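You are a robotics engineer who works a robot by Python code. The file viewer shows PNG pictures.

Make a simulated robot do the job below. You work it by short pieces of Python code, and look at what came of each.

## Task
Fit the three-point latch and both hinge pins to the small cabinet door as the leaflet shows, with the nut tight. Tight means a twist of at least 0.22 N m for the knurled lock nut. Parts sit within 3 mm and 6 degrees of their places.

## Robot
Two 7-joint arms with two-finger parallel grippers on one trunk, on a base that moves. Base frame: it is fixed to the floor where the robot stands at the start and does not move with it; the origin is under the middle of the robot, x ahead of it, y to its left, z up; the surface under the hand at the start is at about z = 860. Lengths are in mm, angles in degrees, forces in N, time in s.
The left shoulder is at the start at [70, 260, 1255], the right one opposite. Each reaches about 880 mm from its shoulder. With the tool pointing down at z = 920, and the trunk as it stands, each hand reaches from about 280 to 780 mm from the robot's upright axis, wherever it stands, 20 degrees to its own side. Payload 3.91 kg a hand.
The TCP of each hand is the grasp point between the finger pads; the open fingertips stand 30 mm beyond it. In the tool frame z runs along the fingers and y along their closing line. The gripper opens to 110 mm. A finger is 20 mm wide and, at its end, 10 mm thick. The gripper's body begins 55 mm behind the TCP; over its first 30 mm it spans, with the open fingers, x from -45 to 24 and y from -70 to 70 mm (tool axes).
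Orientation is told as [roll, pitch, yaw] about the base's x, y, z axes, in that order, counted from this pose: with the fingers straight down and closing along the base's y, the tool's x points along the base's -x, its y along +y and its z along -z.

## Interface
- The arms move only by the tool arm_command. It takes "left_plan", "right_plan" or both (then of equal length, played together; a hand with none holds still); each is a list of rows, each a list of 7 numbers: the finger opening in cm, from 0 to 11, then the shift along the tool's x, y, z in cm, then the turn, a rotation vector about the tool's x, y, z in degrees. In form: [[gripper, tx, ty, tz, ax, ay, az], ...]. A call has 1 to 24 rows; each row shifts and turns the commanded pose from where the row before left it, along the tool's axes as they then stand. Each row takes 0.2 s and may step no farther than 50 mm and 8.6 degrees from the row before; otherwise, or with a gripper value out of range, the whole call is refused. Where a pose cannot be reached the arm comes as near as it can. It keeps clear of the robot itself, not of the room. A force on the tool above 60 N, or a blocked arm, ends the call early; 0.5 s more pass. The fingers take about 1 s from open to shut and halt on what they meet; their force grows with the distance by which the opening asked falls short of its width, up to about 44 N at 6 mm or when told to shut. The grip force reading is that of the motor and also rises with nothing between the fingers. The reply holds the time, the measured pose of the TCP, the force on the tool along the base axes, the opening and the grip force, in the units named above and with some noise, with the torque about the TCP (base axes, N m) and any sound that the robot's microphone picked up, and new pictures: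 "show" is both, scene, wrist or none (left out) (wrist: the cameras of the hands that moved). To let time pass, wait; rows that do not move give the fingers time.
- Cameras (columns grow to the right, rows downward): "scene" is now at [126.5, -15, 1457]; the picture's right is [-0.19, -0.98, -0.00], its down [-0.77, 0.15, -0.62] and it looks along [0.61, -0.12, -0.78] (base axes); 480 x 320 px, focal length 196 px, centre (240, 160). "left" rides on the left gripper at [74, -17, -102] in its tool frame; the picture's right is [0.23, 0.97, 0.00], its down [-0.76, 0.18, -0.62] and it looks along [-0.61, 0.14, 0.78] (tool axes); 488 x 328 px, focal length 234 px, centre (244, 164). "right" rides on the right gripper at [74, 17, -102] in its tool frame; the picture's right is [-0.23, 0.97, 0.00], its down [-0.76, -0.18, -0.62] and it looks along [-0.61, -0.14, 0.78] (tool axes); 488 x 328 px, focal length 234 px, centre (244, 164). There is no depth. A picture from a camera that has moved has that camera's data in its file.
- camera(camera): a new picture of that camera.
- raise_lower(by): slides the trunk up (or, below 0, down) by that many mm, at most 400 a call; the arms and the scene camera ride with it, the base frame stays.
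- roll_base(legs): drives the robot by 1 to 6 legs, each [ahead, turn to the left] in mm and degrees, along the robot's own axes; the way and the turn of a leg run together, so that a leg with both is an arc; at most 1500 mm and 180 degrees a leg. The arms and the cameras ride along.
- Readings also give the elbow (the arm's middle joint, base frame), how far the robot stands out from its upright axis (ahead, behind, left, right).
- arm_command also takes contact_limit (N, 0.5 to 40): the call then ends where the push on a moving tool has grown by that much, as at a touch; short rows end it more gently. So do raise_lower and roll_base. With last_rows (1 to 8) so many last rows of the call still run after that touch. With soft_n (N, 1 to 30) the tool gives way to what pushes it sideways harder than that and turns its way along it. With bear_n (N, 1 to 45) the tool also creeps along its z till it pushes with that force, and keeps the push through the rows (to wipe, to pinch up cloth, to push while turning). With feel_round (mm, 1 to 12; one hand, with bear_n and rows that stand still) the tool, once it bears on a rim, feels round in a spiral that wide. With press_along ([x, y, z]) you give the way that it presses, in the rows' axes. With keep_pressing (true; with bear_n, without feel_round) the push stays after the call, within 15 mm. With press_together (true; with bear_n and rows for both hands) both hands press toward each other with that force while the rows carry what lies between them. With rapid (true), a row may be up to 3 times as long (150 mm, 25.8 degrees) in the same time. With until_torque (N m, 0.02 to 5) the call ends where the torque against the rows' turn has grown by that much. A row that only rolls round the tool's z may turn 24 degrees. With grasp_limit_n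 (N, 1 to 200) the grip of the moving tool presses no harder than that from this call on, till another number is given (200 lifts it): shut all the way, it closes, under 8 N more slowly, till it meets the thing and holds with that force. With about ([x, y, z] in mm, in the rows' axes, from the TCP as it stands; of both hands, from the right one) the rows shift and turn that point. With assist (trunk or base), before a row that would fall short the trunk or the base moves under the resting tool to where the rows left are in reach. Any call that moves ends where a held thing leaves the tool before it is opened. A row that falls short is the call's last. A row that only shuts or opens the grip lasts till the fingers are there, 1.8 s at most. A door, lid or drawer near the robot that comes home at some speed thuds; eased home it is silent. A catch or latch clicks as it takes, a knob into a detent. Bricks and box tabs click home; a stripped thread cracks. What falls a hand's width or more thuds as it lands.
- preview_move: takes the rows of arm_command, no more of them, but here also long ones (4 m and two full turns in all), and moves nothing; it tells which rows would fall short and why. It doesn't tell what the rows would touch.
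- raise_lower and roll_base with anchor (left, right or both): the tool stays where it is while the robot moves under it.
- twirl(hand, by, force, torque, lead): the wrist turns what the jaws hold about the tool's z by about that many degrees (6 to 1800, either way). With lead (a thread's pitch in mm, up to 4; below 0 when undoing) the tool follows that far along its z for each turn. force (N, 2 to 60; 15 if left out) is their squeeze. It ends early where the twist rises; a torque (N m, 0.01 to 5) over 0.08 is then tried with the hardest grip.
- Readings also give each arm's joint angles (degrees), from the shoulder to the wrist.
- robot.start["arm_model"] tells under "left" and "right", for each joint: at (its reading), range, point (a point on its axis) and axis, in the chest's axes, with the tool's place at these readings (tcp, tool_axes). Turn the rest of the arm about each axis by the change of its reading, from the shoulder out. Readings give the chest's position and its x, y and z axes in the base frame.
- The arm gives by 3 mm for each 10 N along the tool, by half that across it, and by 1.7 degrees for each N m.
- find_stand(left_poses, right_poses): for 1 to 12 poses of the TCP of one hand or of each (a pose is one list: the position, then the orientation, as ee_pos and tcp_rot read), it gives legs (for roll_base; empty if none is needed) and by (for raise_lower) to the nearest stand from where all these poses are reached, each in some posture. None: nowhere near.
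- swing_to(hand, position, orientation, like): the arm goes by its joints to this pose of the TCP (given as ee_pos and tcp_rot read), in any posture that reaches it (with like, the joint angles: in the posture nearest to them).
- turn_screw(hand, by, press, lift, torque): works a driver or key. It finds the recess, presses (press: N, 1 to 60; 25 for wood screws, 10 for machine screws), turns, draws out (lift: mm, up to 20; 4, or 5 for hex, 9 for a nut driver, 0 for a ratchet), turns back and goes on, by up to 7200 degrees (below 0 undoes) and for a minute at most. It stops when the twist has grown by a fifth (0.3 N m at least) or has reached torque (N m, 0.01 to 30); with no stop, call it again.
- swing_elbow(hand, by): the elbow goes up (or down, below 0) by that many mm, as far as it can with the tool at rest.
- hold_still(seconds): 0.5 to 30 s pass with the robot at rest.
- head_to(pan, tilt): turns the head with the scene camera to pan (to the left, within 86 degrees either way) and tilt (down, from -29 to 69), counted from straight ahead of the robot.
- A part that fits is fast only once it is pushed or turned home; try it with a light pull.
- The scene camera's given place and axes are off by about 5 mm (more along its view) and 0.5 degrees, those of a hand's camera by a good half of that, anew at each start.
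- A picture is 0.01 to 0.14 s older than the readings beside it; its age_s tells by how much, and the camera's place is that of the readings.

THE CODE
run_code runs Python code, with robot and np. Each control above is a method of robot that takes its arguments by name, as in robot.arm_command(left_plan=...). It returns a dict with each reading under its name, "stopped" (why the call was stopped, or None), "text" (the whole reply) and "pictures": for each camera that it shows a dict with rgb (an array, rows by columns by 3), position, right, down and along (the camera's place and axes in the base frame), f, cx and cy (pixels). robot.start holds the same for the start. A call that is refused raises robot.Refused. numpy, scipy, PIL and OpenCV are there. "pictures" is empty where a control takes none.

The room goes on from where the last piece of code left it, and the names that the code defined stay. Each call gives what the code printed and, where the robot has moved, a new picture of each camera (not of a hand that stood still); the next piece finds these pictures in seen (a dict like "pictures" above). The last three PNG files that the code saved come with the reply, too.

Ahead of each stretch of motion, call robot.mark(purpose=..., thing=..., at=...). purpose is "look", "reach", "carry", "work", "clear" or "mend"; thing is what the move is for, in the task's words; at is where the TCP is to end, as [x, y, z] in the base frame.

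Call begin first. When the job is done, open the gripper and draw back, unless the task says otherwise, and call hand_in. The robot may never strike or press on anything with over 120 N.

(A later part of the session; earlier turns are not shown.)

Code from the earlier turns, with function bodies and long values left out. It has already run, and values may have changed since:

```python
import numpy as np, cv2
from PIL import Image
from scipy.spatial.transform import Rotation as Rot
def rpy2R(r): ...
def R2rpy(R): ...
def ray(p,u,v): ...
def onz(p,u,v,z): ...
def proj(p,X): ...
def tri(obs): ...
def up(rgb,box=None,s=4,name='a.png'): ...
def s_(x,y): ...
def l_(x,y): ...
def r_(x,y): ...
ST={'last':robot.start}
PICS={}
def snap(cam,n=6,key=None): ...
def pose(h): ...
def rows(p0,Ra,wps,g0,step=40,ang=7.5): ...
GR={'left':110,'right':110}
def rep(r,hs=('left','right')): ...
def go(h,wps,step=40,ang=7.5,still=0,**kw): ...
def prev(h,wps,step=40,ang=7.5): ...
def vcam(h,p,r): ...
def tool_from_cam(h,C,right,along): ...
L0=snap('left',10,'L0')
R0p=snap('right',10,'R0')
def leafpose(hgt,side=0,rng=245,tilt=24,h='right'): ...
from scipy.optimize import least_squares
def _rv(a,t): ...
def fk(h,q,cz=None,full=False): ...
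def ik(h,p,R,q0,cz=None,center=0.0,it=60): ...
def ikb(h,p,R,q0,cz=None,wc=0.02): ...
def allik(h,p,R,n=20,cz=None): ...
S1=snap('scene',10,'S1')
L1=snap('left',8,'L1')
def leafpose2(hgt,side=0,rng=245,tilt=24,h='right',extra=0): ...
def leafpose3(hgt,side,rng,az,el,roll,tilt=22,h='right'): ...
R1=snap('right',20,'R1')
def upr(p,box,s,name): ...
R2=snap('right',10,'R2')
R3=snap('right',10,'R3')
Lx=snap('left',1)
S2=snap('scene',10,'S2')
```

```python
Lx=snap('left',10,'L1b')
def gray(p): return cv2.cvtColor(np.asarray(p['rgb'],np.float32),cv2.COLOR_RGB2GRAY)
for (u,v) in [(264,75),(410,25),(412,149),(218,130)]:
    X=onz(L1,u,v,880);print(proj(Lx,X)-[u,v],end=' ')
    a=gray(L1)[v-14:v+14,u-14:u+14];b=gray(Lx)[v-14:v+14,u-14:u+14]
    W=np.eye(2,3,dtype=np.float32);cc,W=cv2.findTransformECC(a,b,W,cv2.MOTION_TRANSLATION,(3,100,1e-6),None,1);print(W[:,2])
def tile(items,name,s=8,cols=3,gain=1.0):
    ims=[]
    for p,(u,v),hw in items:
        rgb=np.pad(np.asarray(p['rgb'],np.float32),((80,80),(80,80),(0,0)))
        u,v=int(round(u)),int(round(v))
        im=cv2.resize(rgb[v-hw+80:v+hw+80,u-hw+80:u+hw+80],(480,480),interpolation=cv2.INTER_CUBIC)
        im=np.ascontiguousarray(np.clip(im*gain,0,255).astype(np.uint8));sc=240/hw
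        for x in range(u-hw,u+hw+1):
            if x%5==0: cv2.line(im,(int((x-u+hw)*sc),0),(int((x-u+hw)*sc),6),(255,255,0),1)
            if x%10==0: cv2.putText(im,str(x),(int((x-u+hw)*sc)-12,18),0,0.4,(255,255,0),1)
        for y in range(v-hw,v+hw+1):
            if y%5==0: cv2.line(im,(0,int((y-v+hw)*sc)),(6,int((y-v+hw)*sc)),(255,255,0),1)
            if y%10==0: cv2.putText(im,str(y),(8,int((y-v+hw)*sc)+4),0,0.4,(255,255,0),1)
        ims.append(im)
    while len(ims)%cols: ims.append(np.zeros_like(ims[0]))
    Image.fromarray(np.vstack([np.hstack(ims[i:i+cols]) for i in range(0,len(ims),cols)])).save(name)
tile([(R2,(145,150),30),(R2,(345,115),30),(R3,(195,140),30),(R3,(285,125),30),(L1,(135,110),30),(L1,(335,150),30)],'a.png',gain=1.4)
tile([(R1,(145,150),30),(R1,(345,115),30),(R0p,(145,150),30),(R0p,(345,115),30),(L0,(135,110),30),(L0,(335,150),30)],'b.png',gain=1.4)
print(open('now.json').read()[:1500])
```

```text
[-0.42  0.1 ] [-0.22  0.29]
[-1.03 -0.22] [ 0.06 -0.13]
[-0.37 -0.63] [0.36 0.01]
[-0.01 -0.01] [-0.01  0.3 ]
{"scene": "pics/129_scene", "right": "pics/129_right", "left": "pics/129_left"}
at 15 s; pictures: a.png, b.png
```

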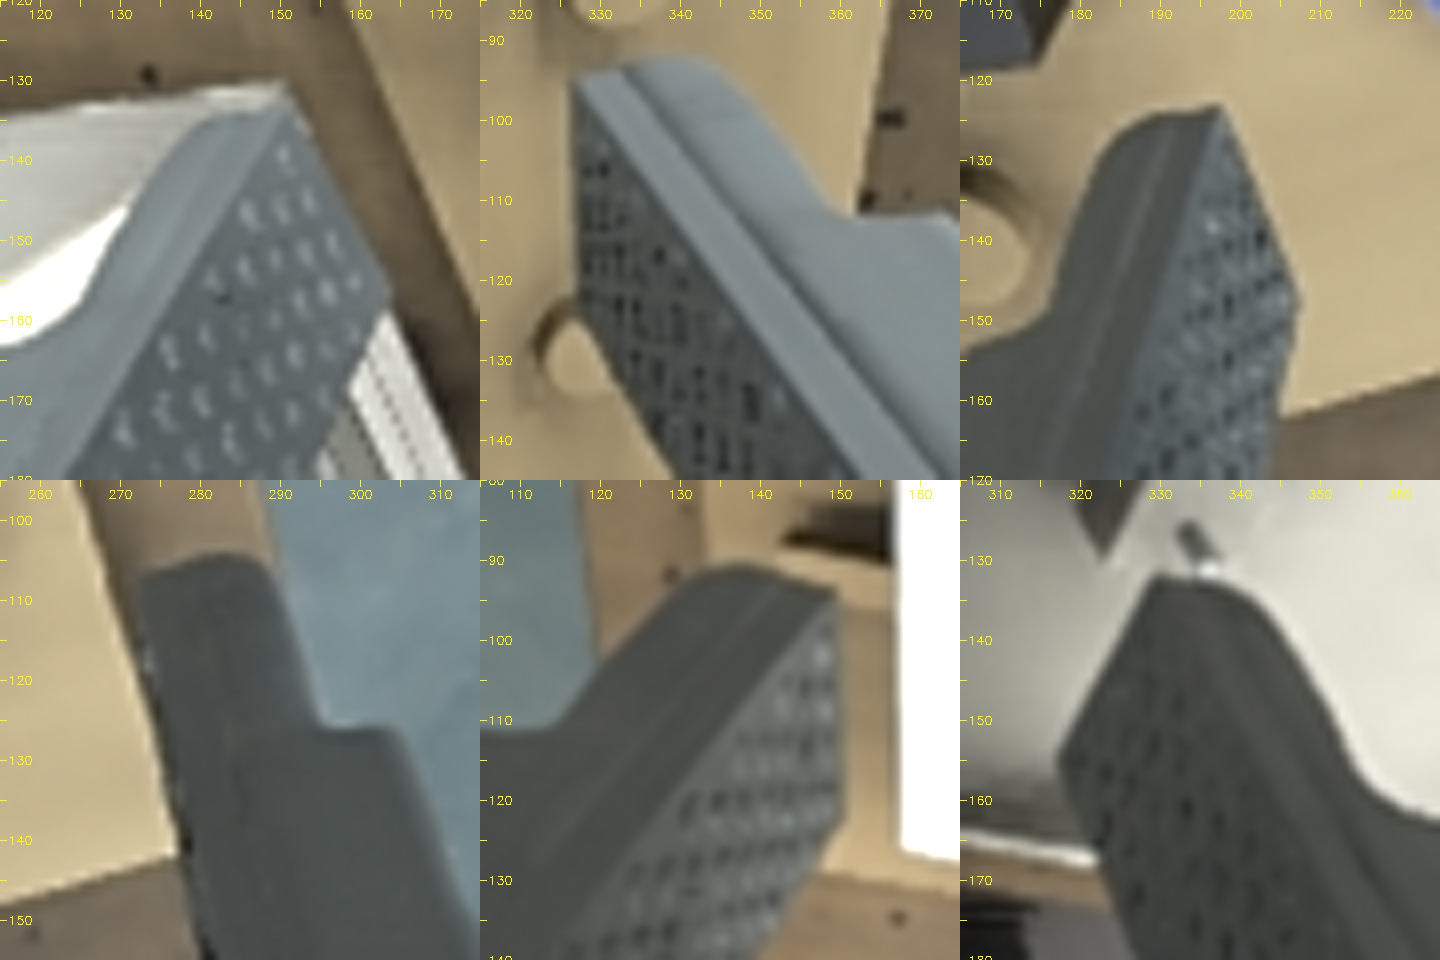

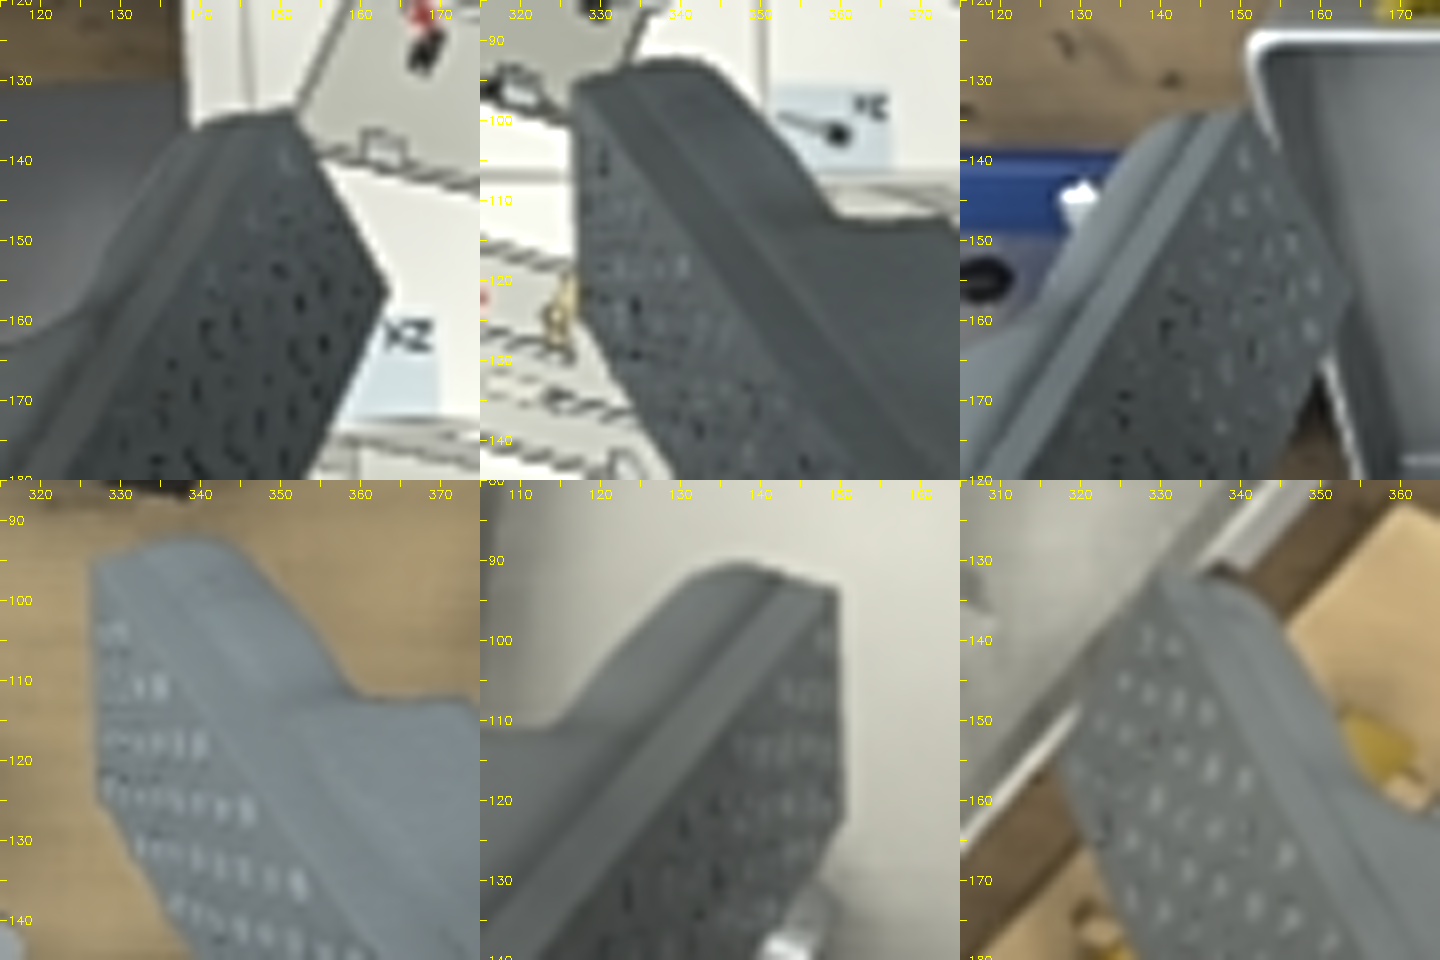

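```python
src5='''
def camR(c): 
    return Rot.from_matrix(np.stack([c['right'],c['down'],c['along']],1)).as_matrix()
GIV={}
def given_mount():
    for h in ('left','right'):
        ps=[p for p in PICS.values() if p['cam']==h]
        GIV[h]=(np.mean([rpy2R(p['rot']).T@(p['position']-p['tcp']) for p in ps],0),Rot.from_matrix([rpy2R(p['rot']).T@camR(p) for p in ps]).mean().as_matrix())
def toolpose(p):
    if p['cam']=='scene': return np.array(p['position']),camR(p)
    t,Rm=GIV[p['cam']];R=Rot.from_matrix([rpy2R(p['rot']),camR(p)@Rm.T]).mean().as_matrix()
    return (p['tcp']+p['position']-R@t)/2,R
def rvm(v): return Rot.from_rotvec(v,degrees=True).as_matrix()
MT={'left':np.zeros(6),'right':np.zeros(6),'scene':np.zeros(6)};DV={};PT={}
OBS={};FOB=[]
def mount(h,m=None):
    m=MT[h] if m is None else m
    t,Rm=GIV[h] if h!='scene' else (np.zeros(3),np.eye(3))
    return t+m[:3],Rm@rvm(m[3:])
def mk(p,pos,R):
    return dict(position=pos,right=R[:,0],down=R[:,1],along=R[:,2],f=p['f'],cx=p['cx'],cy=p['cy'],rgb=p['rgb'])
def TP(k,d=None):
    T,R=toolpose(PICS[k]);d=DV.get(k,np.zeros(6)) if d is None else d
    return T+d[:3],rvm(d[3:])@R
def C(k):
    p=PICS[k];T,R=TP(k);t,Rm=mount(p['cam']);return mk(p,T+R@t,R@Rm)
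def CT(k):
    p=PICS[k];t,Rm=mount(p['cam']);return mk(p,t,Rm)
def add(k,sc,off=(0,0),sig=0.5,**pts):
    for n_,(u,v) in pts.items(): OBS[(k,n_)]=(off[0]+u/sc,off[1]+v/sc,sig)
def blob(k,u,v,r,sign=-1,it=4):
    g=cv2.cvtColor(np.asarray(PICS[k]['rgb'],np.float32),cv2.COLOR_RGB2GRAY)*sign
    Y,X=np.mgrid[:g.shape[0],:g.shape[1]]+.5
    for i in range(it):
        d=np.hypot(X-u,Y-v);bg=np.median(g[(d>r)&(d<r+1.2)]);m=d<=r;pk=g[m].max()
        w_=np.clip((g[m]-bg)/(pk-bg)-.25,0,.5);u,v=(X[m]*w_).sum()/w_.sum(),(Y[m]*w_).sum()/w_.sum()
    return u,v
def addb(k,sc,r,off=(0,0),sig=0.25,sign=-1,**pts):
    for n_,(u,v) in pts.items():
        u0,v0=off[0]+u/sc,off[1]+v/sc;uu,vv=blob(k,u0,v0,r,sign)
        if np.hypot(uu-u0,vv-v0)>1.2: print('blob moved',k,n_,round(uu-u0,1),round(vv-v0,1));uu,vv=u0,v0
        OBS[(k,n_)]=(uu,vv,sig)
def ba(verbose=True,show=()):
    from scipy.sparse import lil_matrix
    given_mount()
    names=sorted({n_ for k,n_ in OBS if sum(1 for kk,nn in OBS if nn==n_)>1});ks=sorted({k for k,n_ in OBS if n_ in names})
    cams=['left','right','scene'];base={k:toolpose(PICS[k]) for k in ks}
    x0=np.r_[np.concatenate([MT[c] for c in cams]),np.concatenate([DV.get(k,np.zeros(6)) for k in ks]),np.concatenate([tri([(C(k),o[0],o[1]) for (k,nn),o in OBS.items() if nn==n_])[0] for n_ in names])]
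    o1=18;o2=18+6*len(ks)
    per={k:([names.index(nn) for (kk,nn) in OBS if kk==k and nn in names],np.array([o for (kk,nn),o in OBS.items() if kk==k and nn in names])) for k in ks}
    def f(x):
        X=x[o2:].reshape(-1,3);res=[];ms={c:mount(c,x[6*i:6*i+6]) for i,c in enumerate(cams)}
        for j,k in enumerate(ks):
            p=PICS[k];d=x[o1+6*j:o1+6*j+6];T=base[k][0]+d[:3];R=rvm(d[3:])@base[k][1];t,Rm=ms[p['cam']]
            idx,o=per[k];res.append(((proj(mk(p,T+R@t,R@Rm),X[idx])-o[:,:2])/o[:,2:]).ravel())
        for h,Xt,uv,sg in FOB:
            t,Rm=ms[h];res.append((proj(mk(dict(f=234.3,cx=244,cy=164,rgb=None),t,Rm),Xt)-uv)/sg)
        res.append(x[:18]/np.array([3,3,3,.35,.35,.35]*2+[5,5,8,.5,.5,.5]))
        res.append(x[o1:o2]/np.array([.3,.3,.3,.07,.07,.07]*len(ks)))
        return np.concatenate(res)
    s=least_squares(f,x0,loss='soft_l1',f_scale=2,max_nfev=25,x_scale='jac');x=s.x
    for i,c in enumerate(cams): MT[c]=x[6*i:6*i+6]
    for j,k in enumerate(ks): DV[k]=x[o1+6*j:o1+6*j+6]
    for j,n_ in enumerate(names): PT[n_]=x[o2+3*j:o2+3*j+3]
    sd=np.sqrt(np.diag(np.linalg.inv(s.jac.T@s.jac)))
    r=f(x);i=0
    for c in cams: print(c,MT[c],'sd',sd[6*cams.index(c):6*cams.index(c)+6],'at',mount(c)[0])
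    for k in ks:
        idx,o=per[k];rr=r[i:i+2*len(idx)].reshape(-1,2)*o[:,2:];i+=2*len(idx)
        bad={names[a]:b.round(1).tolist() for a,b in zip(idx,rr) if np.linalg.norm(b)>0.9}
        if verbose or bad: print(k,'d',DV[k],'rms',round(float(np.sqrt((rr**2).mean())),2),bad)
    if verbose: print('finger res',(r[i:i+2*len(FOB)].reshape(-1,2)*np.array([f_[3] for f_ in FOB])[:,None]).round(1).tolist())
    for j,n_ in enumerate(names):
        if (verbose and not show) or n_ in show: print(n_,PT[n_],sd[o2+3*j:o2+3*j+3])
'''
open('h5.py','w').write(src5); exec(src5); given_mount()
FOB+= [('right',[10,-55,30],[151.2,133.3],.5),('right',[-10,-55,30],[163.8,156.6],.5),('right',[10,55,30],[326.3,95.3],.5),('right',[-10,55,30],[327.2,124.3],.5),
('right',[10,-22.7,30],[197.7,123.1],.5),('right',[-10,-22.7,30],[207.5,148],.5),('right',[10,22.7,30],[272.1,106.9],.5),
('left',[10,-55,30],[149.7,93.6],.5),('left',[-10,-55,30],[150.6,122.3],.5),('left',[10,55,30],[329,131.7],.5),('left',[-10,55,30],[316.9,155.2],.5)]
addb('R0',3,3.3,gA1=(829,293),gA2=(872,273),gB1=(962,228),gB2=(1006,237),nut=(914,382),wash=(935,434))
addb('R2',3,4.8,gA1=(808,42),gA2=(845,106),gB1=(913,216),gB2=(902,276),nut=(691,231),wash=(597,291))
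addb('R3',3,6,gA1=(621,133),gA2=(567,202),gB1=(480,326),gB2=(406,336))
add('R0',3,bNR=(785,27),bNL=(1281,36),bFR=(761,509),sNR=(1388,10),cap1=(1159,303),spc=(831,174),lfBR=(968,528))
add('R2',3,bFR=(333,24),bFL=(538,510),sFR=(565,565),cap2=(817,339),cap1=(830,463),gAc1=(886,112),gAc2=(834,152),gAc3=(764,33),gBc1=(946,189),gBc2=(922,302),gBc3=(873,298))
add('R3',3,bNL=(326,568),sNR=(262,612),cap2=(262,243),cap1=(86,318),gAc1=(579,255),gAc2=(513,202),gAc3=(617,66),gBc1=(523,354),gBc2=(389,372),gBc3=(360,309),spc=(709,306))
add('R1',3,bFL=(555,72),sFR=(637,73),sFL=(1414,121),lfBR=(403,98),lfBL=(1222,151))
add('L0',3,bFL=(224,364),cap1=(190,135),cap2=(44,71),sNL=(1069,329),sFL=(838,592),lfBR=(108,343),lfBL=(716,568),spin=(703,298))
add('L1',4,(60,0),sNL=(865,648),spin=(1445,633))
add('S0',5,(80,40),bNR=(1368,769),bNL=(1072,757),sNL=(413,730),sFL=(505,471),sNR=(1022,760),sFR=(997,491),lfBR=(1113,487),lfBL=(620,460),wash=(1176,549),nut=(1222,577),spc=(1317,696))
ba()
```

```text
left [-0.49  2.09  3.6  -0.43 -0.07  0.21] sd [0.45 0.41 0.43 0.15 0.11 0.12] at [ 72.83 -14.77 -98.47]
right [-1.45  2.92  3.34  0.46  0.07  0.18] sd [0.44 0.34 0.35 0.13 0.1  0.09] at [  71.41   20.53 -100.64]
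scene [-2.33  1.5   2.61  0.07 -0.19  0.06] sd [3.74 3.61 2.03 0.27 0.26 0.19] at [-2.33  1.5   2.61]
L0 d [-0.01  0.01  0.08  0.02 -0.02 -0.02] rms 0.25 {}
L1 d [ 0.   -0.01 -0.03  0.   -0.01 -0.  ] rms 0.15 {}
R0 d [ 0.16 -0.08  0.04 -0.02 -0.04 -0.04] rms 0.15 {}
R1 d [-0.12  0.09 -0.1   0.01  0.04  0.02] rms 0.2 {}
R2 d [-0.31 -0.06 -0.05 -0.01  0.04 -0.02] rms 0.15 {}
R3 d [ 0.26  0.03  0.07  0.01 -0.02  0.02] rms 0.11 {}
S0 d [-0.    0.01 -0.01  0.   -0.    0.  ] rms 0.22 {}
finger res [[-0.4, -0.2], [0.5, 0.9], [-0.2, -0.5], [-0.5, 0.6], [0.7, -0.4], [1.2, 0.6], [-1.5, 0.0], [0.2, -0.5], [0.1, 1.3], [0.2, -0.9], [-0.7, 0.3]]
bFL [ 661.4  -313.02  865.33] [0.89 0.62 1.43]
bFR [ 611.81 -507.29  865.15] [2.31 0.77 4.39]
bNL [ 418.58 -253.6   866.4 ] [0.56 1.01 1.34]
bNR [ 370.22 -446.14  865.27] [0.68 0.67 3.44]
cap1 [ 520.   -292.29  877.63] [0.46 0.63 0.87]
cap2 [ 505.97 -351.58  878.06] [0.4  0.62 0.99]
gA1 [ 476.12 -445.86  882.74] [0.29 0.3  1.16]
gA2 [ 471.42 -425.49  883.07] [0.29 0.34 1.08]
gAc1 [ 459.65 -418.13  879.49] [0.75 1.37 4.23]
gAc2 [ 478.58 -413.82  881.05] [0.45 1.46 4.16]
gAc3 [ 487.26 -453.64  885.1 ] [0.38 0.96 6.06]
gB1 [ 459.96 -384.12  882.65] [0.3  0.44 0.97]
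gB2 [ 468.83 -365.09  882.5 ] [0.3  0.5  0.97]
gBc1 [ 448.01 -389.13  884.22] [0.83 1.66 3.5 ]
gBc2 [ 464.29 -352.64  882.51] [0.6  2.19 3.34]
gBc3 [ 480.9  -361.21  882.57] [0.43 2.07 3.34]
lfBL [769.75  24.41 863.65] [2.17 1.48 2.26]
lfBR [ 663.31 -381.49  859.93] [1.05 0.76 1.63]
nut [ 531.43 -410.74  886.31] [0.49 0.45 1.47]
sFL [766.94 122.52 871.08] [2.18 1.86 2.19]
sFR [ 665.17 -279.55  871.04] [1.06 0.69 1.72]
sNL [519.16 183.92 872.93] [0.83 0.76 1.66]
sNR [ 418.36 -217.58  870.75] [0.6  1.13 1.33]
spc [ 427.4  -436.48  871.98] [0.49 0.49 1.39]
spin [538.22 -32.49 897.23] [0.75 0.79 1.6 ]
wash [ 577.57 -399.54  869.81] [0.78 0.56 1.82]
at 15 s; pictures: none, as the robot has not moved
```

```python
c=CT('R3')
for h,Xt,uv,sg in FOB:
    print(h,Xt,onz(CT('R3' if h=='right' else 'L1'),*uv,30))
def circ(c,r,ax=(0,0,1),n=48):
    ax=np.array(ax,float);ax/=np.linalg.norm(ax);a=np.cross(ax,[0.3,0.5,0.1]);a/=np.linalg.norm(a);b=np.cross(ax,a)
    t=np.linspace(0,2*np.pi,n);return np.array(c)+r*(np.outer(np.cos(t),a)+np.outer(np.sin(t),b))
def over(items,name,cols=3,gain=1.2,size=480):
    ims=[]
    for cam,cen,hw,curves in items:
        u,v=proj(cam,cen) if len(cen)==3 else cen;u,v=int(round(u)),int(round(v))
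        rgb=np.pad(np.asarray(cam['rgb'],np.float32),((200,200),(200,200),(0,0)))
        im=cv2.resize(rgb[v-hw+200:v+hw+200,u-hw+200:u+hw+200],(size,size),interpolation=cv2.INTER_CUBIC)
        im=np.ascontiguousarray(np.clip(im*gain,0,255).astype(np.uint8));sc=size/2/hw
        stp=10 if hw<50 else 20
        for x in range(u-hw,u+hw+1):
            if x%5==0: cv2.line(im,(int((x-u+hw)*sc),0),(int((x-u+hw)*sc),6),(255,255,0),1)
            if x%stp==0: cv2.putText(im,str(x),(int((x-u+hw)*sc)-12,18),0,0.4,(255,255,0),1)
        for y in range(v-hw,v+hw+1):
            if y%5==0: cv2.line(im,(0,int((y-v+hw)*sc)),(6,int((y-v+hw)*sc)),(255,255,0),1)
            if y%stp==0: cv2.putText(im,str(y),(8,int((y-v+hw)*sc)+4),0,0.4,(255,255,0),1)
        for i,cv_ in enumerate(curves):
            for q in (proj(cam,np.atleast_2d(cv_))-[u-hw,v-hw])*sc:
                cv2.circle(im,(int(round(q[0]-.5)),int(round(q[1]-.5))),1,[(0,255,0),(255,0,255),(0,255,255),(255,128,0)][i%4],-1)
        ims.append(im);print('tile',len(ims)-1,'origin',(u-hw,v-hw),'scale',round(sc,3))
    while len(ims)%cols: ims.append(np.zeros_like(ims[0]))
    Image.fromarray(np.vstack([np.hstack(ims[i:i+cols]) for i in range(0,len(ims),cols)])).save(name)
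sp=PT['spc'];Z=np.array([0,0,1.])
cv=[circ(sp,12),circ(sp,6),circ(sp-6*Z,12),circ(sp-6*Z,6)]
wv=[circ(PT['wash'],9),circ(PT['wash'],3.2)]
over([(C('R3'),sp,22,cv),(C('R0'),sp,15,cv),(C('R2'),sp,22,cv),(C('S0'),sp,10,cv),(C('R2'),PT['wash'],15,wv),(C('L0'),PT['wash'],12,wv)],'a.png')
```

```text
right [10, -55, 30] [  9.78 -54.82  30.  ]
right [-10, -55, 30] [ -9.23 -55.02  30.  ]
right [10, 55, 30] [ 9.67 55.09 30.  ]
right [-10, 55, 30] [-9.66 55.3  30.  ]
right [10, -22.7, 30] [  9.82 -23.25  30.  ]
right [-10, -22.7, 30] [ -9.38 -23.36  30.  ]
right [10, 22.7, 30] [ 9.8  23.55 30.  ]
left [10, -55, 30] [  9.7  -55.14  30.  ]
left [-10, -55, 30] [ -9.05 -55.01  30.  ]
left [10, 55, 30] [ 9.37 55.15 30.  ]
left [-10, 55, 30] [-9.67 55.38 30.  ]
tile 0 origin (215, 80) scale 10.909
tile 1 origin (262, 43) scale 16.0
tile 2 origin (301, -23) scale 10.909
tile 3 origin (333, 169) scale 24.0
tile 4 origin (184, 82) scale 16.0
tile 5 origin (-10, 54) scale 20.0
at 15 s; pictures: a.png
```

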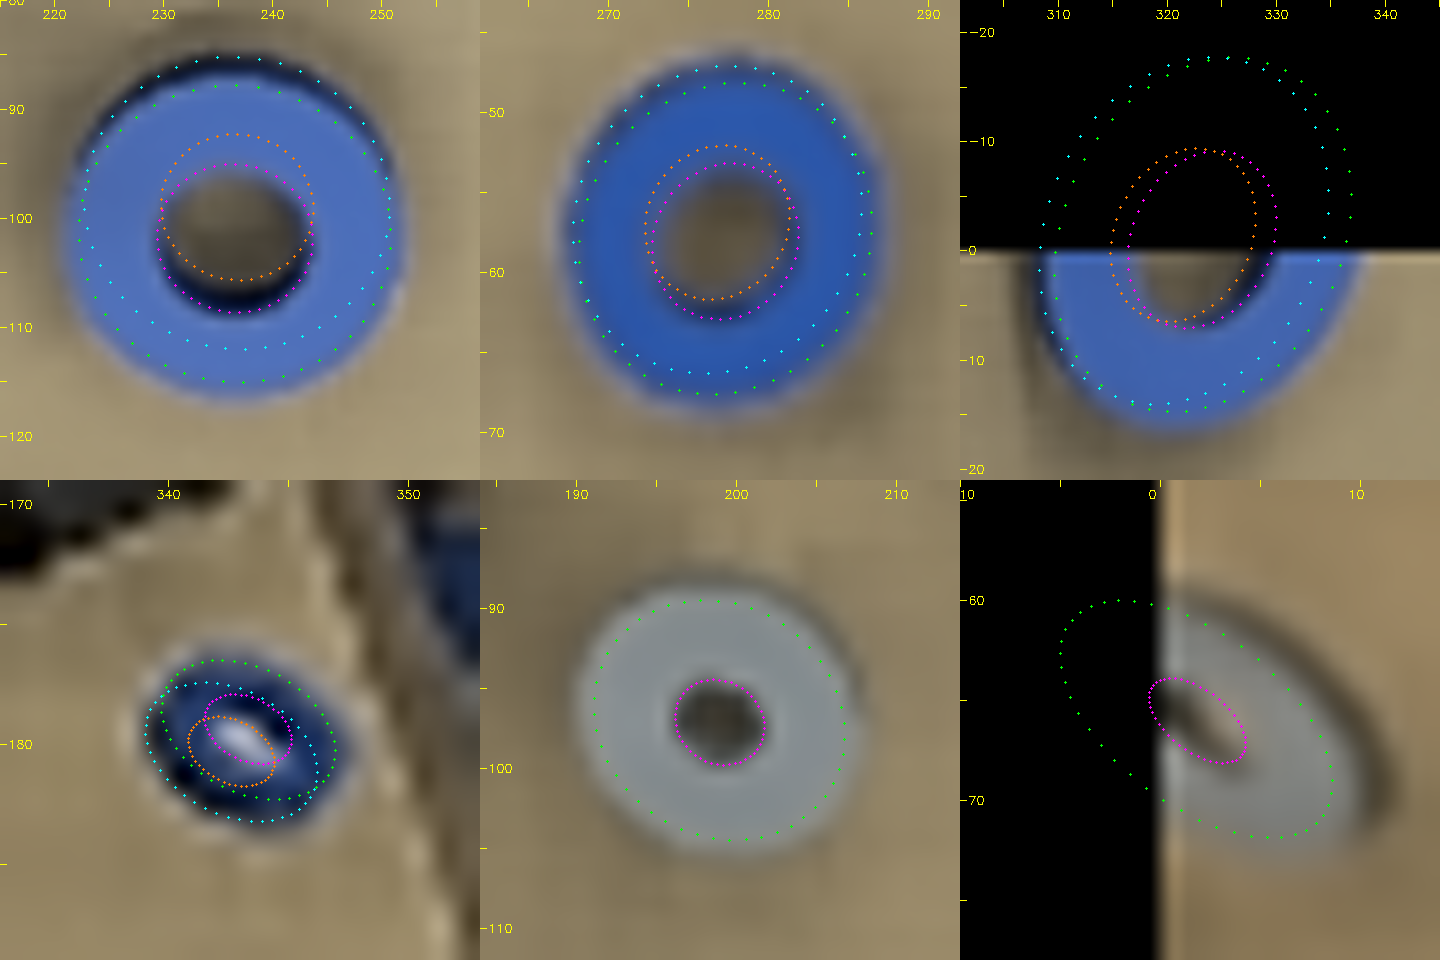

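```python
FOB[:]=[(h,[np.sign(X[0])*9.55,np.sign(X[1])*(55.1 if abs(X[1])>50 else 23.25),30],uv,sg) for h,X,uv,sg in FOB]
ba(show=('spc','wash','gA1','gB1','bNL','bFL','spin'))
src6='''
EST={}
def meas(h):
    return toolpose(snap(h,1))
def fuse(h,pred=None,wp=0.45):
    T,R=meas(h)
    if pred is not None and np.linalg.norm(pred[0]-T)<1.8 and np.degrees(Rot.from_matrix(R@pred[1].T).magnitude())<0.5:
        T=T*(1-wp)+pred[0]*wp;R=Rot.from_matrix([R,pred[1]]).mean([1-wp,wp]).as_matrix()
    EST[h]=(T,R)
def pose(h): return EST[h]
def integrate(p,R,pl):
    p=p.copy()
    for r in pl:
        p=p+R@np.array(r[1:4])*10;R=R@rvm(r[4:7])
    return p,R
def rep(r,hs=('left','right')):
    ST['last']=r
    if isinstance(hs,str): hs=[hs]
    for h in hs:
        print(h,'t',r['t'],'pos',r[h+'_ee_pos'],'rot',r[h+'_tcp_rot'],'F',r[h+'_wrist_force'],'T',r[h+'_torque'],'w',r[h+'_grip_width'],'gf',r[h+'_grasp_force'],'J',[round(x) for x in r[h+'_joint angles']])
    known=set(robot.start.keys())
    ex={k:v for k,v in r.items() if k not in known and 'joints allow' not in k}
    if r['stopped'] or ex: print('  STOP:',r['stopped'],ex)
    return r
def send(h,pl,**kw):
    p,R=pose(h);pl=[[float(x) for x in r] for r in pl]
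    r=robot.arm_command(**{h+'_plan':pl},**kw); GR[h]=pl[-1][0]*10
    rep(r,h)
    free=not r['stopped'] and not any(k in kw for k in ('bear_n','soft_n','about'))
    fuse(h,integrate(p,R,pl) if free else None);print('   est',EST[h][0],R2rpy(EST[h][1]))
    return r
def go(h,wps,step=40,ang=7.5,still=0,pre=(),post=(),**kw):
    p,R=pose(h); pre=[list(x) for x in pre]; p,R=integrate(p,R,pre)
    pl=pre+rows(p,R,wps,pre[-1][0]*10 if pre else GR[h],step,ang)+[list(x) for x in post]
    pl+= [[pl[-1][0],0,0,0,0,0,0]]*still
    return send(h,pl,**kw)
def mark(pu,th,at): robot.mark(purpose=pu,thing=th,at=[round(float(x),1) for x in at])
def Y(yaw): return [0,0,yaw]
'''
open('h6.py','w').write(src6); exec(src6)
EST['right']=TP('R3');EST['left']=TP('L1')
sp=PT['spc']
mark('reach','blue spacer',[sp[0],sp[1],897])
r=go('right',[([sp[0],sp[1],915],Y(160),38,30),([sp[0],sp[1],902],Y(160),38,8)])
R4=snap('right',8,'R4')
cv=[circ(sp,13),circ(sp,6),circ(sp-5*Z,6)]
over([(C('R4'),sp,60,cv),(C('R4'),sp,28,cv)],'a.png',cols=2,size=700)
```

```text
left [-0.65  2.11  3.47 -0.38 -0.08  0.17] sd [0.41 0.4  0.4  0.14 0.1  0.11] at [ 72.67 -14.75 -98.6 ]
right [-1.54  2.86  3.08  0.49  0.08  0.18] sd [0.41 0.32 0.32 0.13 0.1  0.09] at [  71.32   20.48 -100.91]
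scene [-2.47  1.62  2.66  0.08 -0.18  0.04] sd [3.75 3.61 2.02 0.27 0.26 0.18] at [-2.47  1.62  2.66]
L0 d [-0.01  0.01  0.08  0.02 -0.02 -0.03] rms 0.27 {}
L1 d [ 0.   -0.   -0.03  0.   -0.01 -0.  ] rms 0.15 {}
R0 d [ 0.19 -0.08  0.04 -0.02 -0.05 -0.04] rms 0.16 {}
R1 d [-0.11  0.1  -0.1   0.    0.04  0.02] rms 0.2 {}
R2 d [-0.33 -0.03 -0.05 -0.01  0.04 -0.02] rms 0.15 {}
R3 d [ 0.25 -0.    0.07  0.01 -0.02  0.02] rms 0.11 {}
S0 d [-0.    0.01 -0.01  0.   -0.    0.  ] rms 0.22 {}
finger res [[-0.1, 0.2], [0.2, 0.2], [-0.0, -0.0], [-0.4, -0.3], [0.2, 0.2], [0.3, -0.0], [-0.4, 0.3], [0.2, 0.0], [-0.1, 0.5], [0.1, -0.3], [-0.3, -0.3]]
bFL [ 661.29 -313.05  865.51] [0.88 0.62 1.4 ]
bNL [ 418.53 -253.55  866.52] [0.56 1.01 1.32]
gA1 [ 476.1  -445.86  882.93] [0.29 0.3  1.15]
gB1 [ 459.93 -384.11  882.84] [0.3  0.44 0.96]
spc [ 427.38 -436.48  872.15] [0.49 0.49 1.38]
spin [538.29 -32.61 896.87] [0.74 0.79 1.57]
wash [ 577.58 -399.51  869.9 ] [0.78 0.56 1.8 ]
right t 16.1 pos [429.0, -438.5, 902.4] rot [0.2, 0.0, 160.0] F [0.2, -0.1, -0.3] T [0.03, 0.0, -0.02] w 37.4 gf 0.0 J [99, 61, -123, 111, -65, -5, -22]
   est [ 429.33 -437.87  901.74] [  0.27   0.05 160.02]
tile 0 origin (178, 72) scale 5.833
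tile 1 origin (210, 104) scale 12.5
at 16 s; pictures: scene, right, a.png
```

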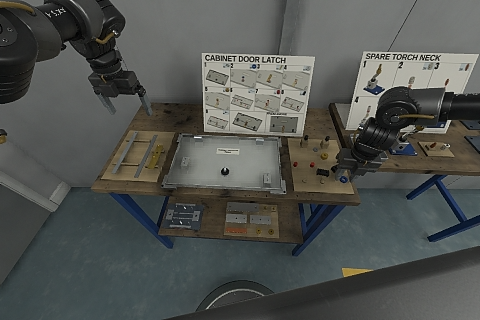

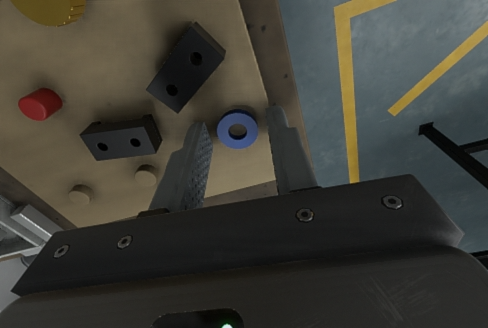

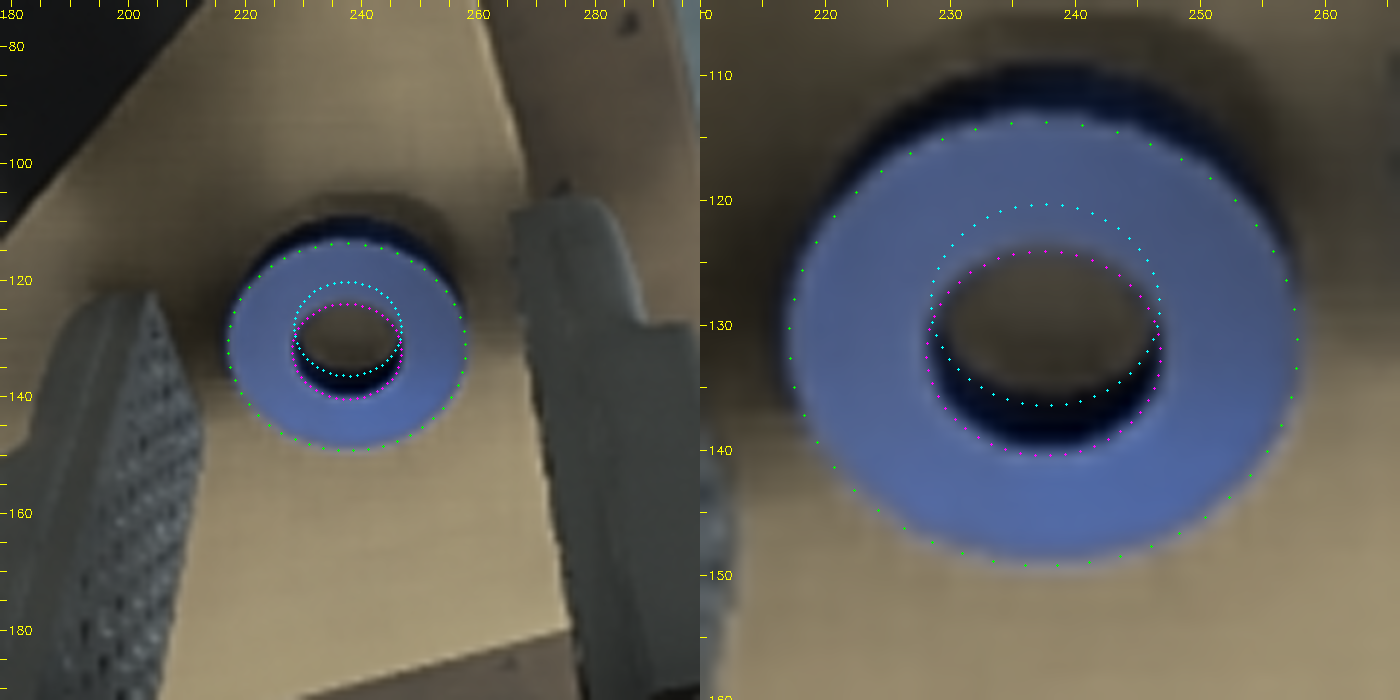

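```python
print(r['chest position'],r['chest axes'],TP('R3')[0],fk('right',r['right_joint angles'])[0])
addb('R4',1,8,gA1=(195.5,59),gA2=(171.5,90),gB1=(135,142),gB2=(102,146))
add('R4',12.5,(210,104),sig=.3,spc=(1044-700,352))
FOB+=[('right',[9.55,-19.25,30],[178+151/5.833,72+290/5.833],.5),('right',[9.55,19.25,30],[178+510/5.833,72+210/5.833],.5)]
ba(show=('spc','wash','gA1','gB1','bNL','bFL','spin'))
EST['right']=TP('R4');sp=PT['spc']
r=go('right',[([sp[0],sp[1],899],Y(160),38,2),([sp[0],sp[1],892],Y(160),38,1)],contact_limit=3)
print(r['text'])
```

```text
[-0.0, 0.2, 1252.6] [[1.0, 0.0, -0.0004], [0.0, 1.0, 0.0004], [0.0004, -0.0004, 1.0]] [ 431.16 -441.95  958.27] [ 427.01 -436.92  901.39]
blob moved R4 gB2 0.8 1.0
left [-0.7   2.1   3.49 -0.36 -0.07  0.16] sd [0.41 0.4  0.4  0.14 0.1  0.11] at [ 72.62 -14.77 -98.58]
right [-1.94  3.02  2.91  0.55  0.07  0.14] sd [0.39 0.29 0.3  0.12 0.1  0.09] at [  70.94   20.32 -100.83]
scene [-2.77  1.55  2.76  0.06 -0.17  0.02] sd [3.76 3.59 2.01 0.27 0.27 0.18] at [-2.77  1.55  2.76]
L0 d [ 0.    0.01  0.07  0.02 -0.02 -0.02] rms 0.26 {}
L1 d [-0.    0.01 -0.03  0.   -0.   -0.01] rms 0.15 {}
R0 d [ 0.23 -0.13  0.05 -0.02 -0.07 -0.06] rms 0.18 {}
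R1 d [-0.1   0.1  -0.09  0.01  0.03  0.02] rms 0.19 {}
R2 d [-0.19 -0.13 -0.05 -0.02  0.03 -0.03] rms 0.16 {}
R3 d [ 0.53 -0.14  0.06 -0.   -0.02 -0.  ] rms 0.17 {}
R4 d [-0.4   0.3  -0.01  0.    0.    0.06] rms 0.15 {}
S0 d [-0.    0.01 -0.01  0.   -0.    0.  ] rms 0.22 {}
finger res [[-0.2, 0.0], [0.1, 0.1], [0.2, -0.2], [-0.2, -0.4], [0.2, 0.0], [0.3, -0.1], [-0.3, 0.1], [0.2, 0.0], [-0.1, 0.5], [0.1, -0.3], [-0.3, -0.2], [0.2, 0.1], [-0.2, 0.5]]
bFL [ 661.42 -313.08  865.25] [0.87 0.62 1.38]
bNL [ 418.61 -253.43  866.1 ] [0.55 0.98 1.24]
gA1 [ 476.24 -445.93  882.3 ] [0.27 0.29 1.02]
gB1 [ 459.98 -384.19  882.67] [0.27 0.42 0.75]
spc [ 427.34 -436.55  872.7 ] [0.48 0.37 1.04]
spin [538.31 -32.63 896.76] [0.74 0.79 1.56]
wash [ 577.87 -399.47  869.34] [0.75 0.55 1.69]
right t 17.7 pos [426.8, -435.7, 898.1] rot [-0.1, -0.1, 160.0] F [0.2, -1.0, 1.0] T [-0.02, 0.02, -0.01] w 37.4 gf 0.0 J [99, 62, -123, 111, -65, -5, -23]
  STOP: stopped in row 5 (right hand): the force on the tool changed by as much as was asked; the commanded pose now lies on the row's line, as far along as the tool got {'stopped in row 5 (right hand)': "the force on the tool changed by as much as was asked; the commanded pose now lies on the row's line, as far along as the tool got"}
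   est [ 427.47 -435.7   898.81] [ -0.09  -0.1  159.99]
t: 17.7
left_ee_pos: [690.9, 234.6, 1082.3]
left_tcp_rot: [0.1, -0.1, 165.1]
left_wrist_force: [-0.2, -0.3, -0.8]
left_torque: [-0.01, 0.0, -0.01]
left_grip_width: 109.8
left_grasp_force: 0.0
left_joint angles: [107.7, 3.3, -136.1, 38.8, -74.7, 45.7, -70.6]
left_elbow: [434.5, 262.6, 1346.5]
right_ee_pos: [426.8, -435.7, 898.1]
right_tcp_rot: [-0.1, -0.1, 160.0]
right_wrist_force: [0.2, -1.0, 1.0]
right_torque: [-0.02, 0.02, -0.01]
right_grip_width: 37.4
right_grasp_force: 0.0
right_joint angles: [98.9, 61.6, -123.3, 111.4, -64.7, -5.0, -22.6]
right_elbow: [272.1, -581.0, 1268.5]
right joints allow a turn about the tool's z of: [190.0, -150.0]
trunk travel left (down, up): [-763.0, 177.0]
robot x, y, heading: [-1.1, -0.8, -0.2]
stands out: [792.0, 284.0, 342.0, 661.0]
chest position: [-0.3, 0.5, 1252.6]
chest axes: [[1.0, 0.0, -0.0001], [0.0, 1.0, 0.0001], [0.0001, -0.0001, 1.0]]
head pan, tilt: [-10.9, 51.6]
stopped in row 5 (right hand): the force on the tool changed by as much as was asked; the commanded pose now lies on the row's line, as far along as the tool got
at 18 s; pictures: scene
```

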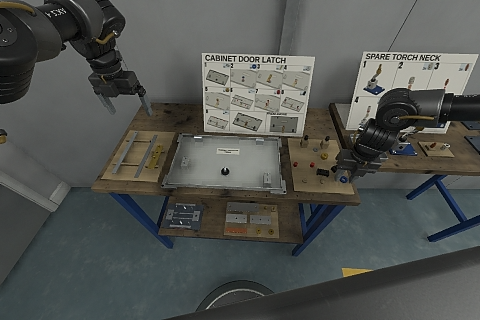

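```python
mark('reach','blue spacer',pose('right')[0])
r=send('right',[[3.8,0,0,-0.05,0,0,0],[0,0,0,0,0,0,0]],grasp_limit_n=20)
R5=snap('right',8,'R5')
cv=[circ([0,0,26],13),circ([0,0,26],6),circ([0,0,31],6)]
spn=PT['spin']
def spindle(s): return [circ([s[0],s[1],s[2]],3),circ([s[0],s[1],876],13),circ([s[0],s[1],863],13)]
over([(CT('R5'),[0,0,26],30,cv),(C('L1'),spn-Z*15,22,spindle(spn)),(C('L0'),spn-Z*15,16,spindle(spn)),(C('S1'),spn-Z*15,10,spindle(spn)),(C('L1'),spn-Z*15,22,[]),(C('L0'),spn-Z*15,16,[])],'a.png',gain=1.5)
```

```text
right t 19.0 pos [426.1, -436.4, 899.6] rot [-0.1, -0.2, 160.0] F [0.3, 0.6, 1.2] T [0.02, 0.01, 0.0] w 23.5 gf 17.2 J [99, 62, -123, 112, -65, -5, -22]
   est [ 427.19 -435.82  899.61] [ -0.09  -0.14 159.99]
tile 0 origin (208, 102) scale 8.0
tile 1 origin (393, 131) scale 10.909
tile 2 origin (218, 80) scale 15.0
tile 3 origin (215, 160) scale 24.0
tile 4 origin (393, 131) scale 10.909
tile 5 origin (218, 80) scale 15.0
at 19 s; pictures: scene, right, a.png
```

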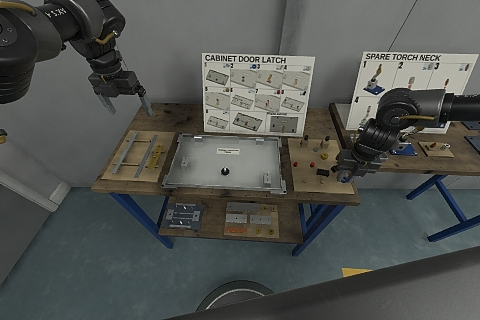

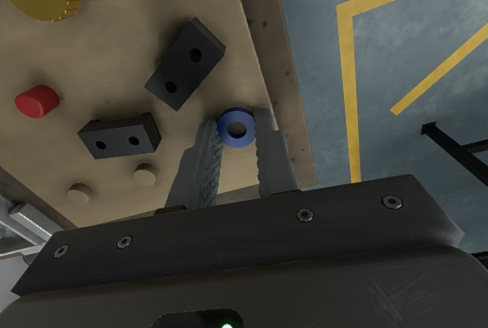

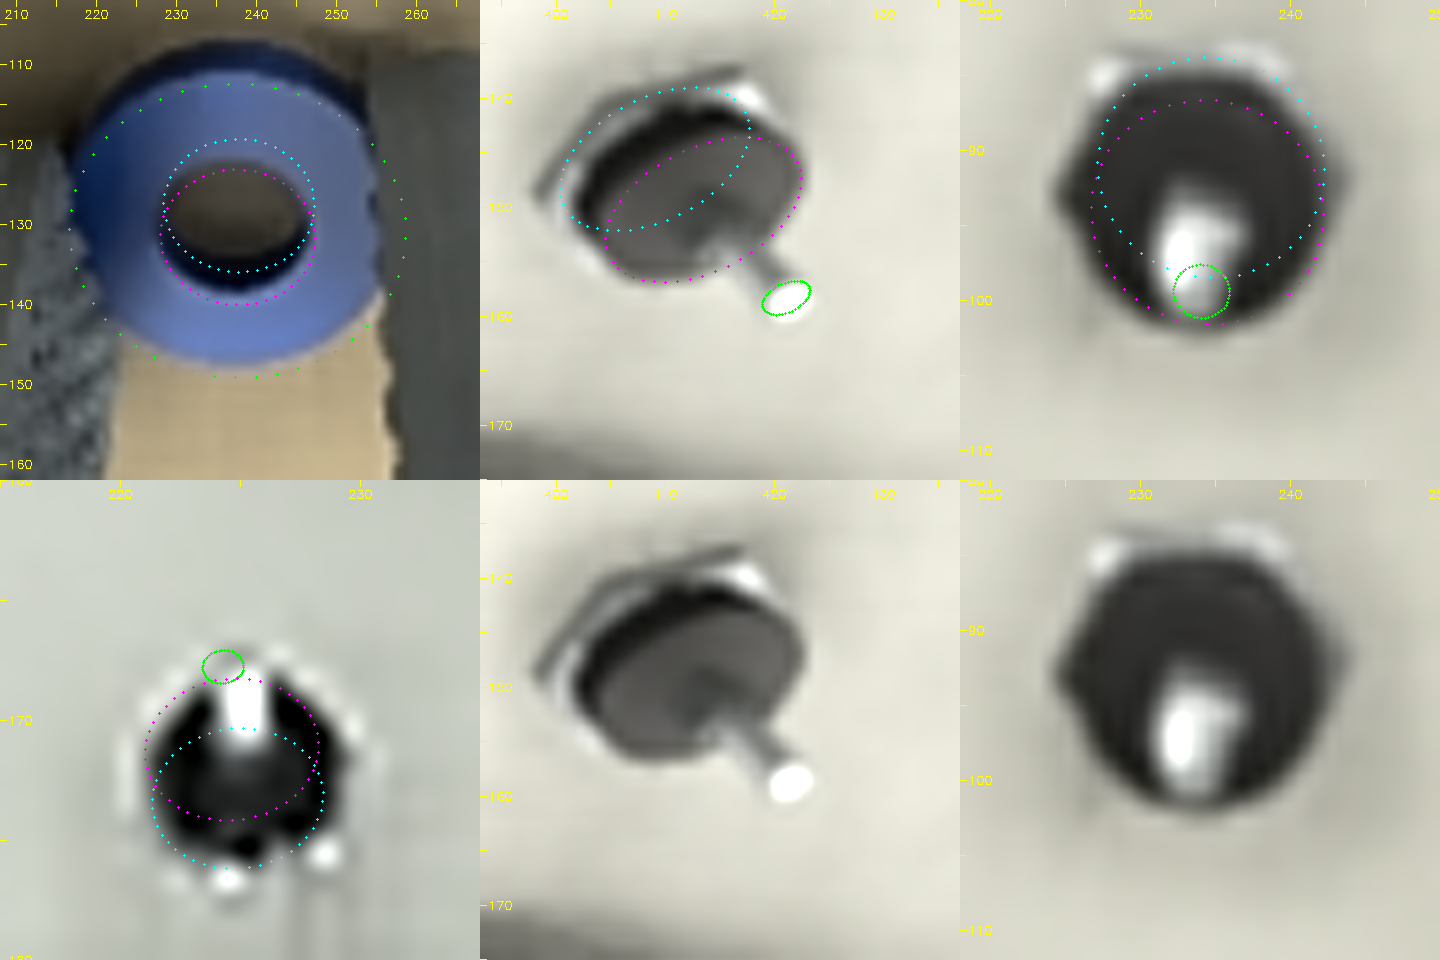

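```python
mark('carry','blue spacer',[spn[0],spn[1],905])
p=pose('right')[0]
r=go('right',[(p+[0,0,15],None,0,15),(p+[5,20,55],None,0),([505,-150,985],Y(160),0)])
R6=snap('right',10,'R6')
r=go('right',[([spn[0],spn[1],972],Y(160),0)])
R7=snap('right',10,'R7')
up(R6,(0,0,488,240),3,'a.png');up(R7,(0,0,488,240),3,'b.png')
over([(C('R6'),spn-Z*15,30,spindle(spn)),(C('R7'),spn-Z*15,30,spindle(spn))],'c.png',cols=2,size=720,gain=1.4)
```

```text
right t 21.7 pos [503.3, -152.1, 984.7] rot [-0.2, -0.2, 160.0] F [-0.4, -1.4, 0.0] T [0.02, -0.01, 0.01] w 23.5 gf 16.7 J [105, 19, -114, 105, -68, 9, 14]
   est [ 503.4  -151.65  985.31] [ -0.18  -0.15 159.98]
right t 23.7 pos [541.1, -32.1, 970.9] rot [-0.1, 0.2, 160.0] F [0.0, 0.0, 0.1] T [0.02, 0.04, -0.01] w 23.5 gf 16.5 J [101, 1, -113, 83, -68, 13, 13]
   est [541.2  -31.49 971.38] [ -0.09   0.18 160.  ]
tile 0 origin (88, 93) scale 12.0
tile 1 origin (212, 66) scale 12.0
at 24 s; pictures: scene, right, a.png, b.png, c.png
```

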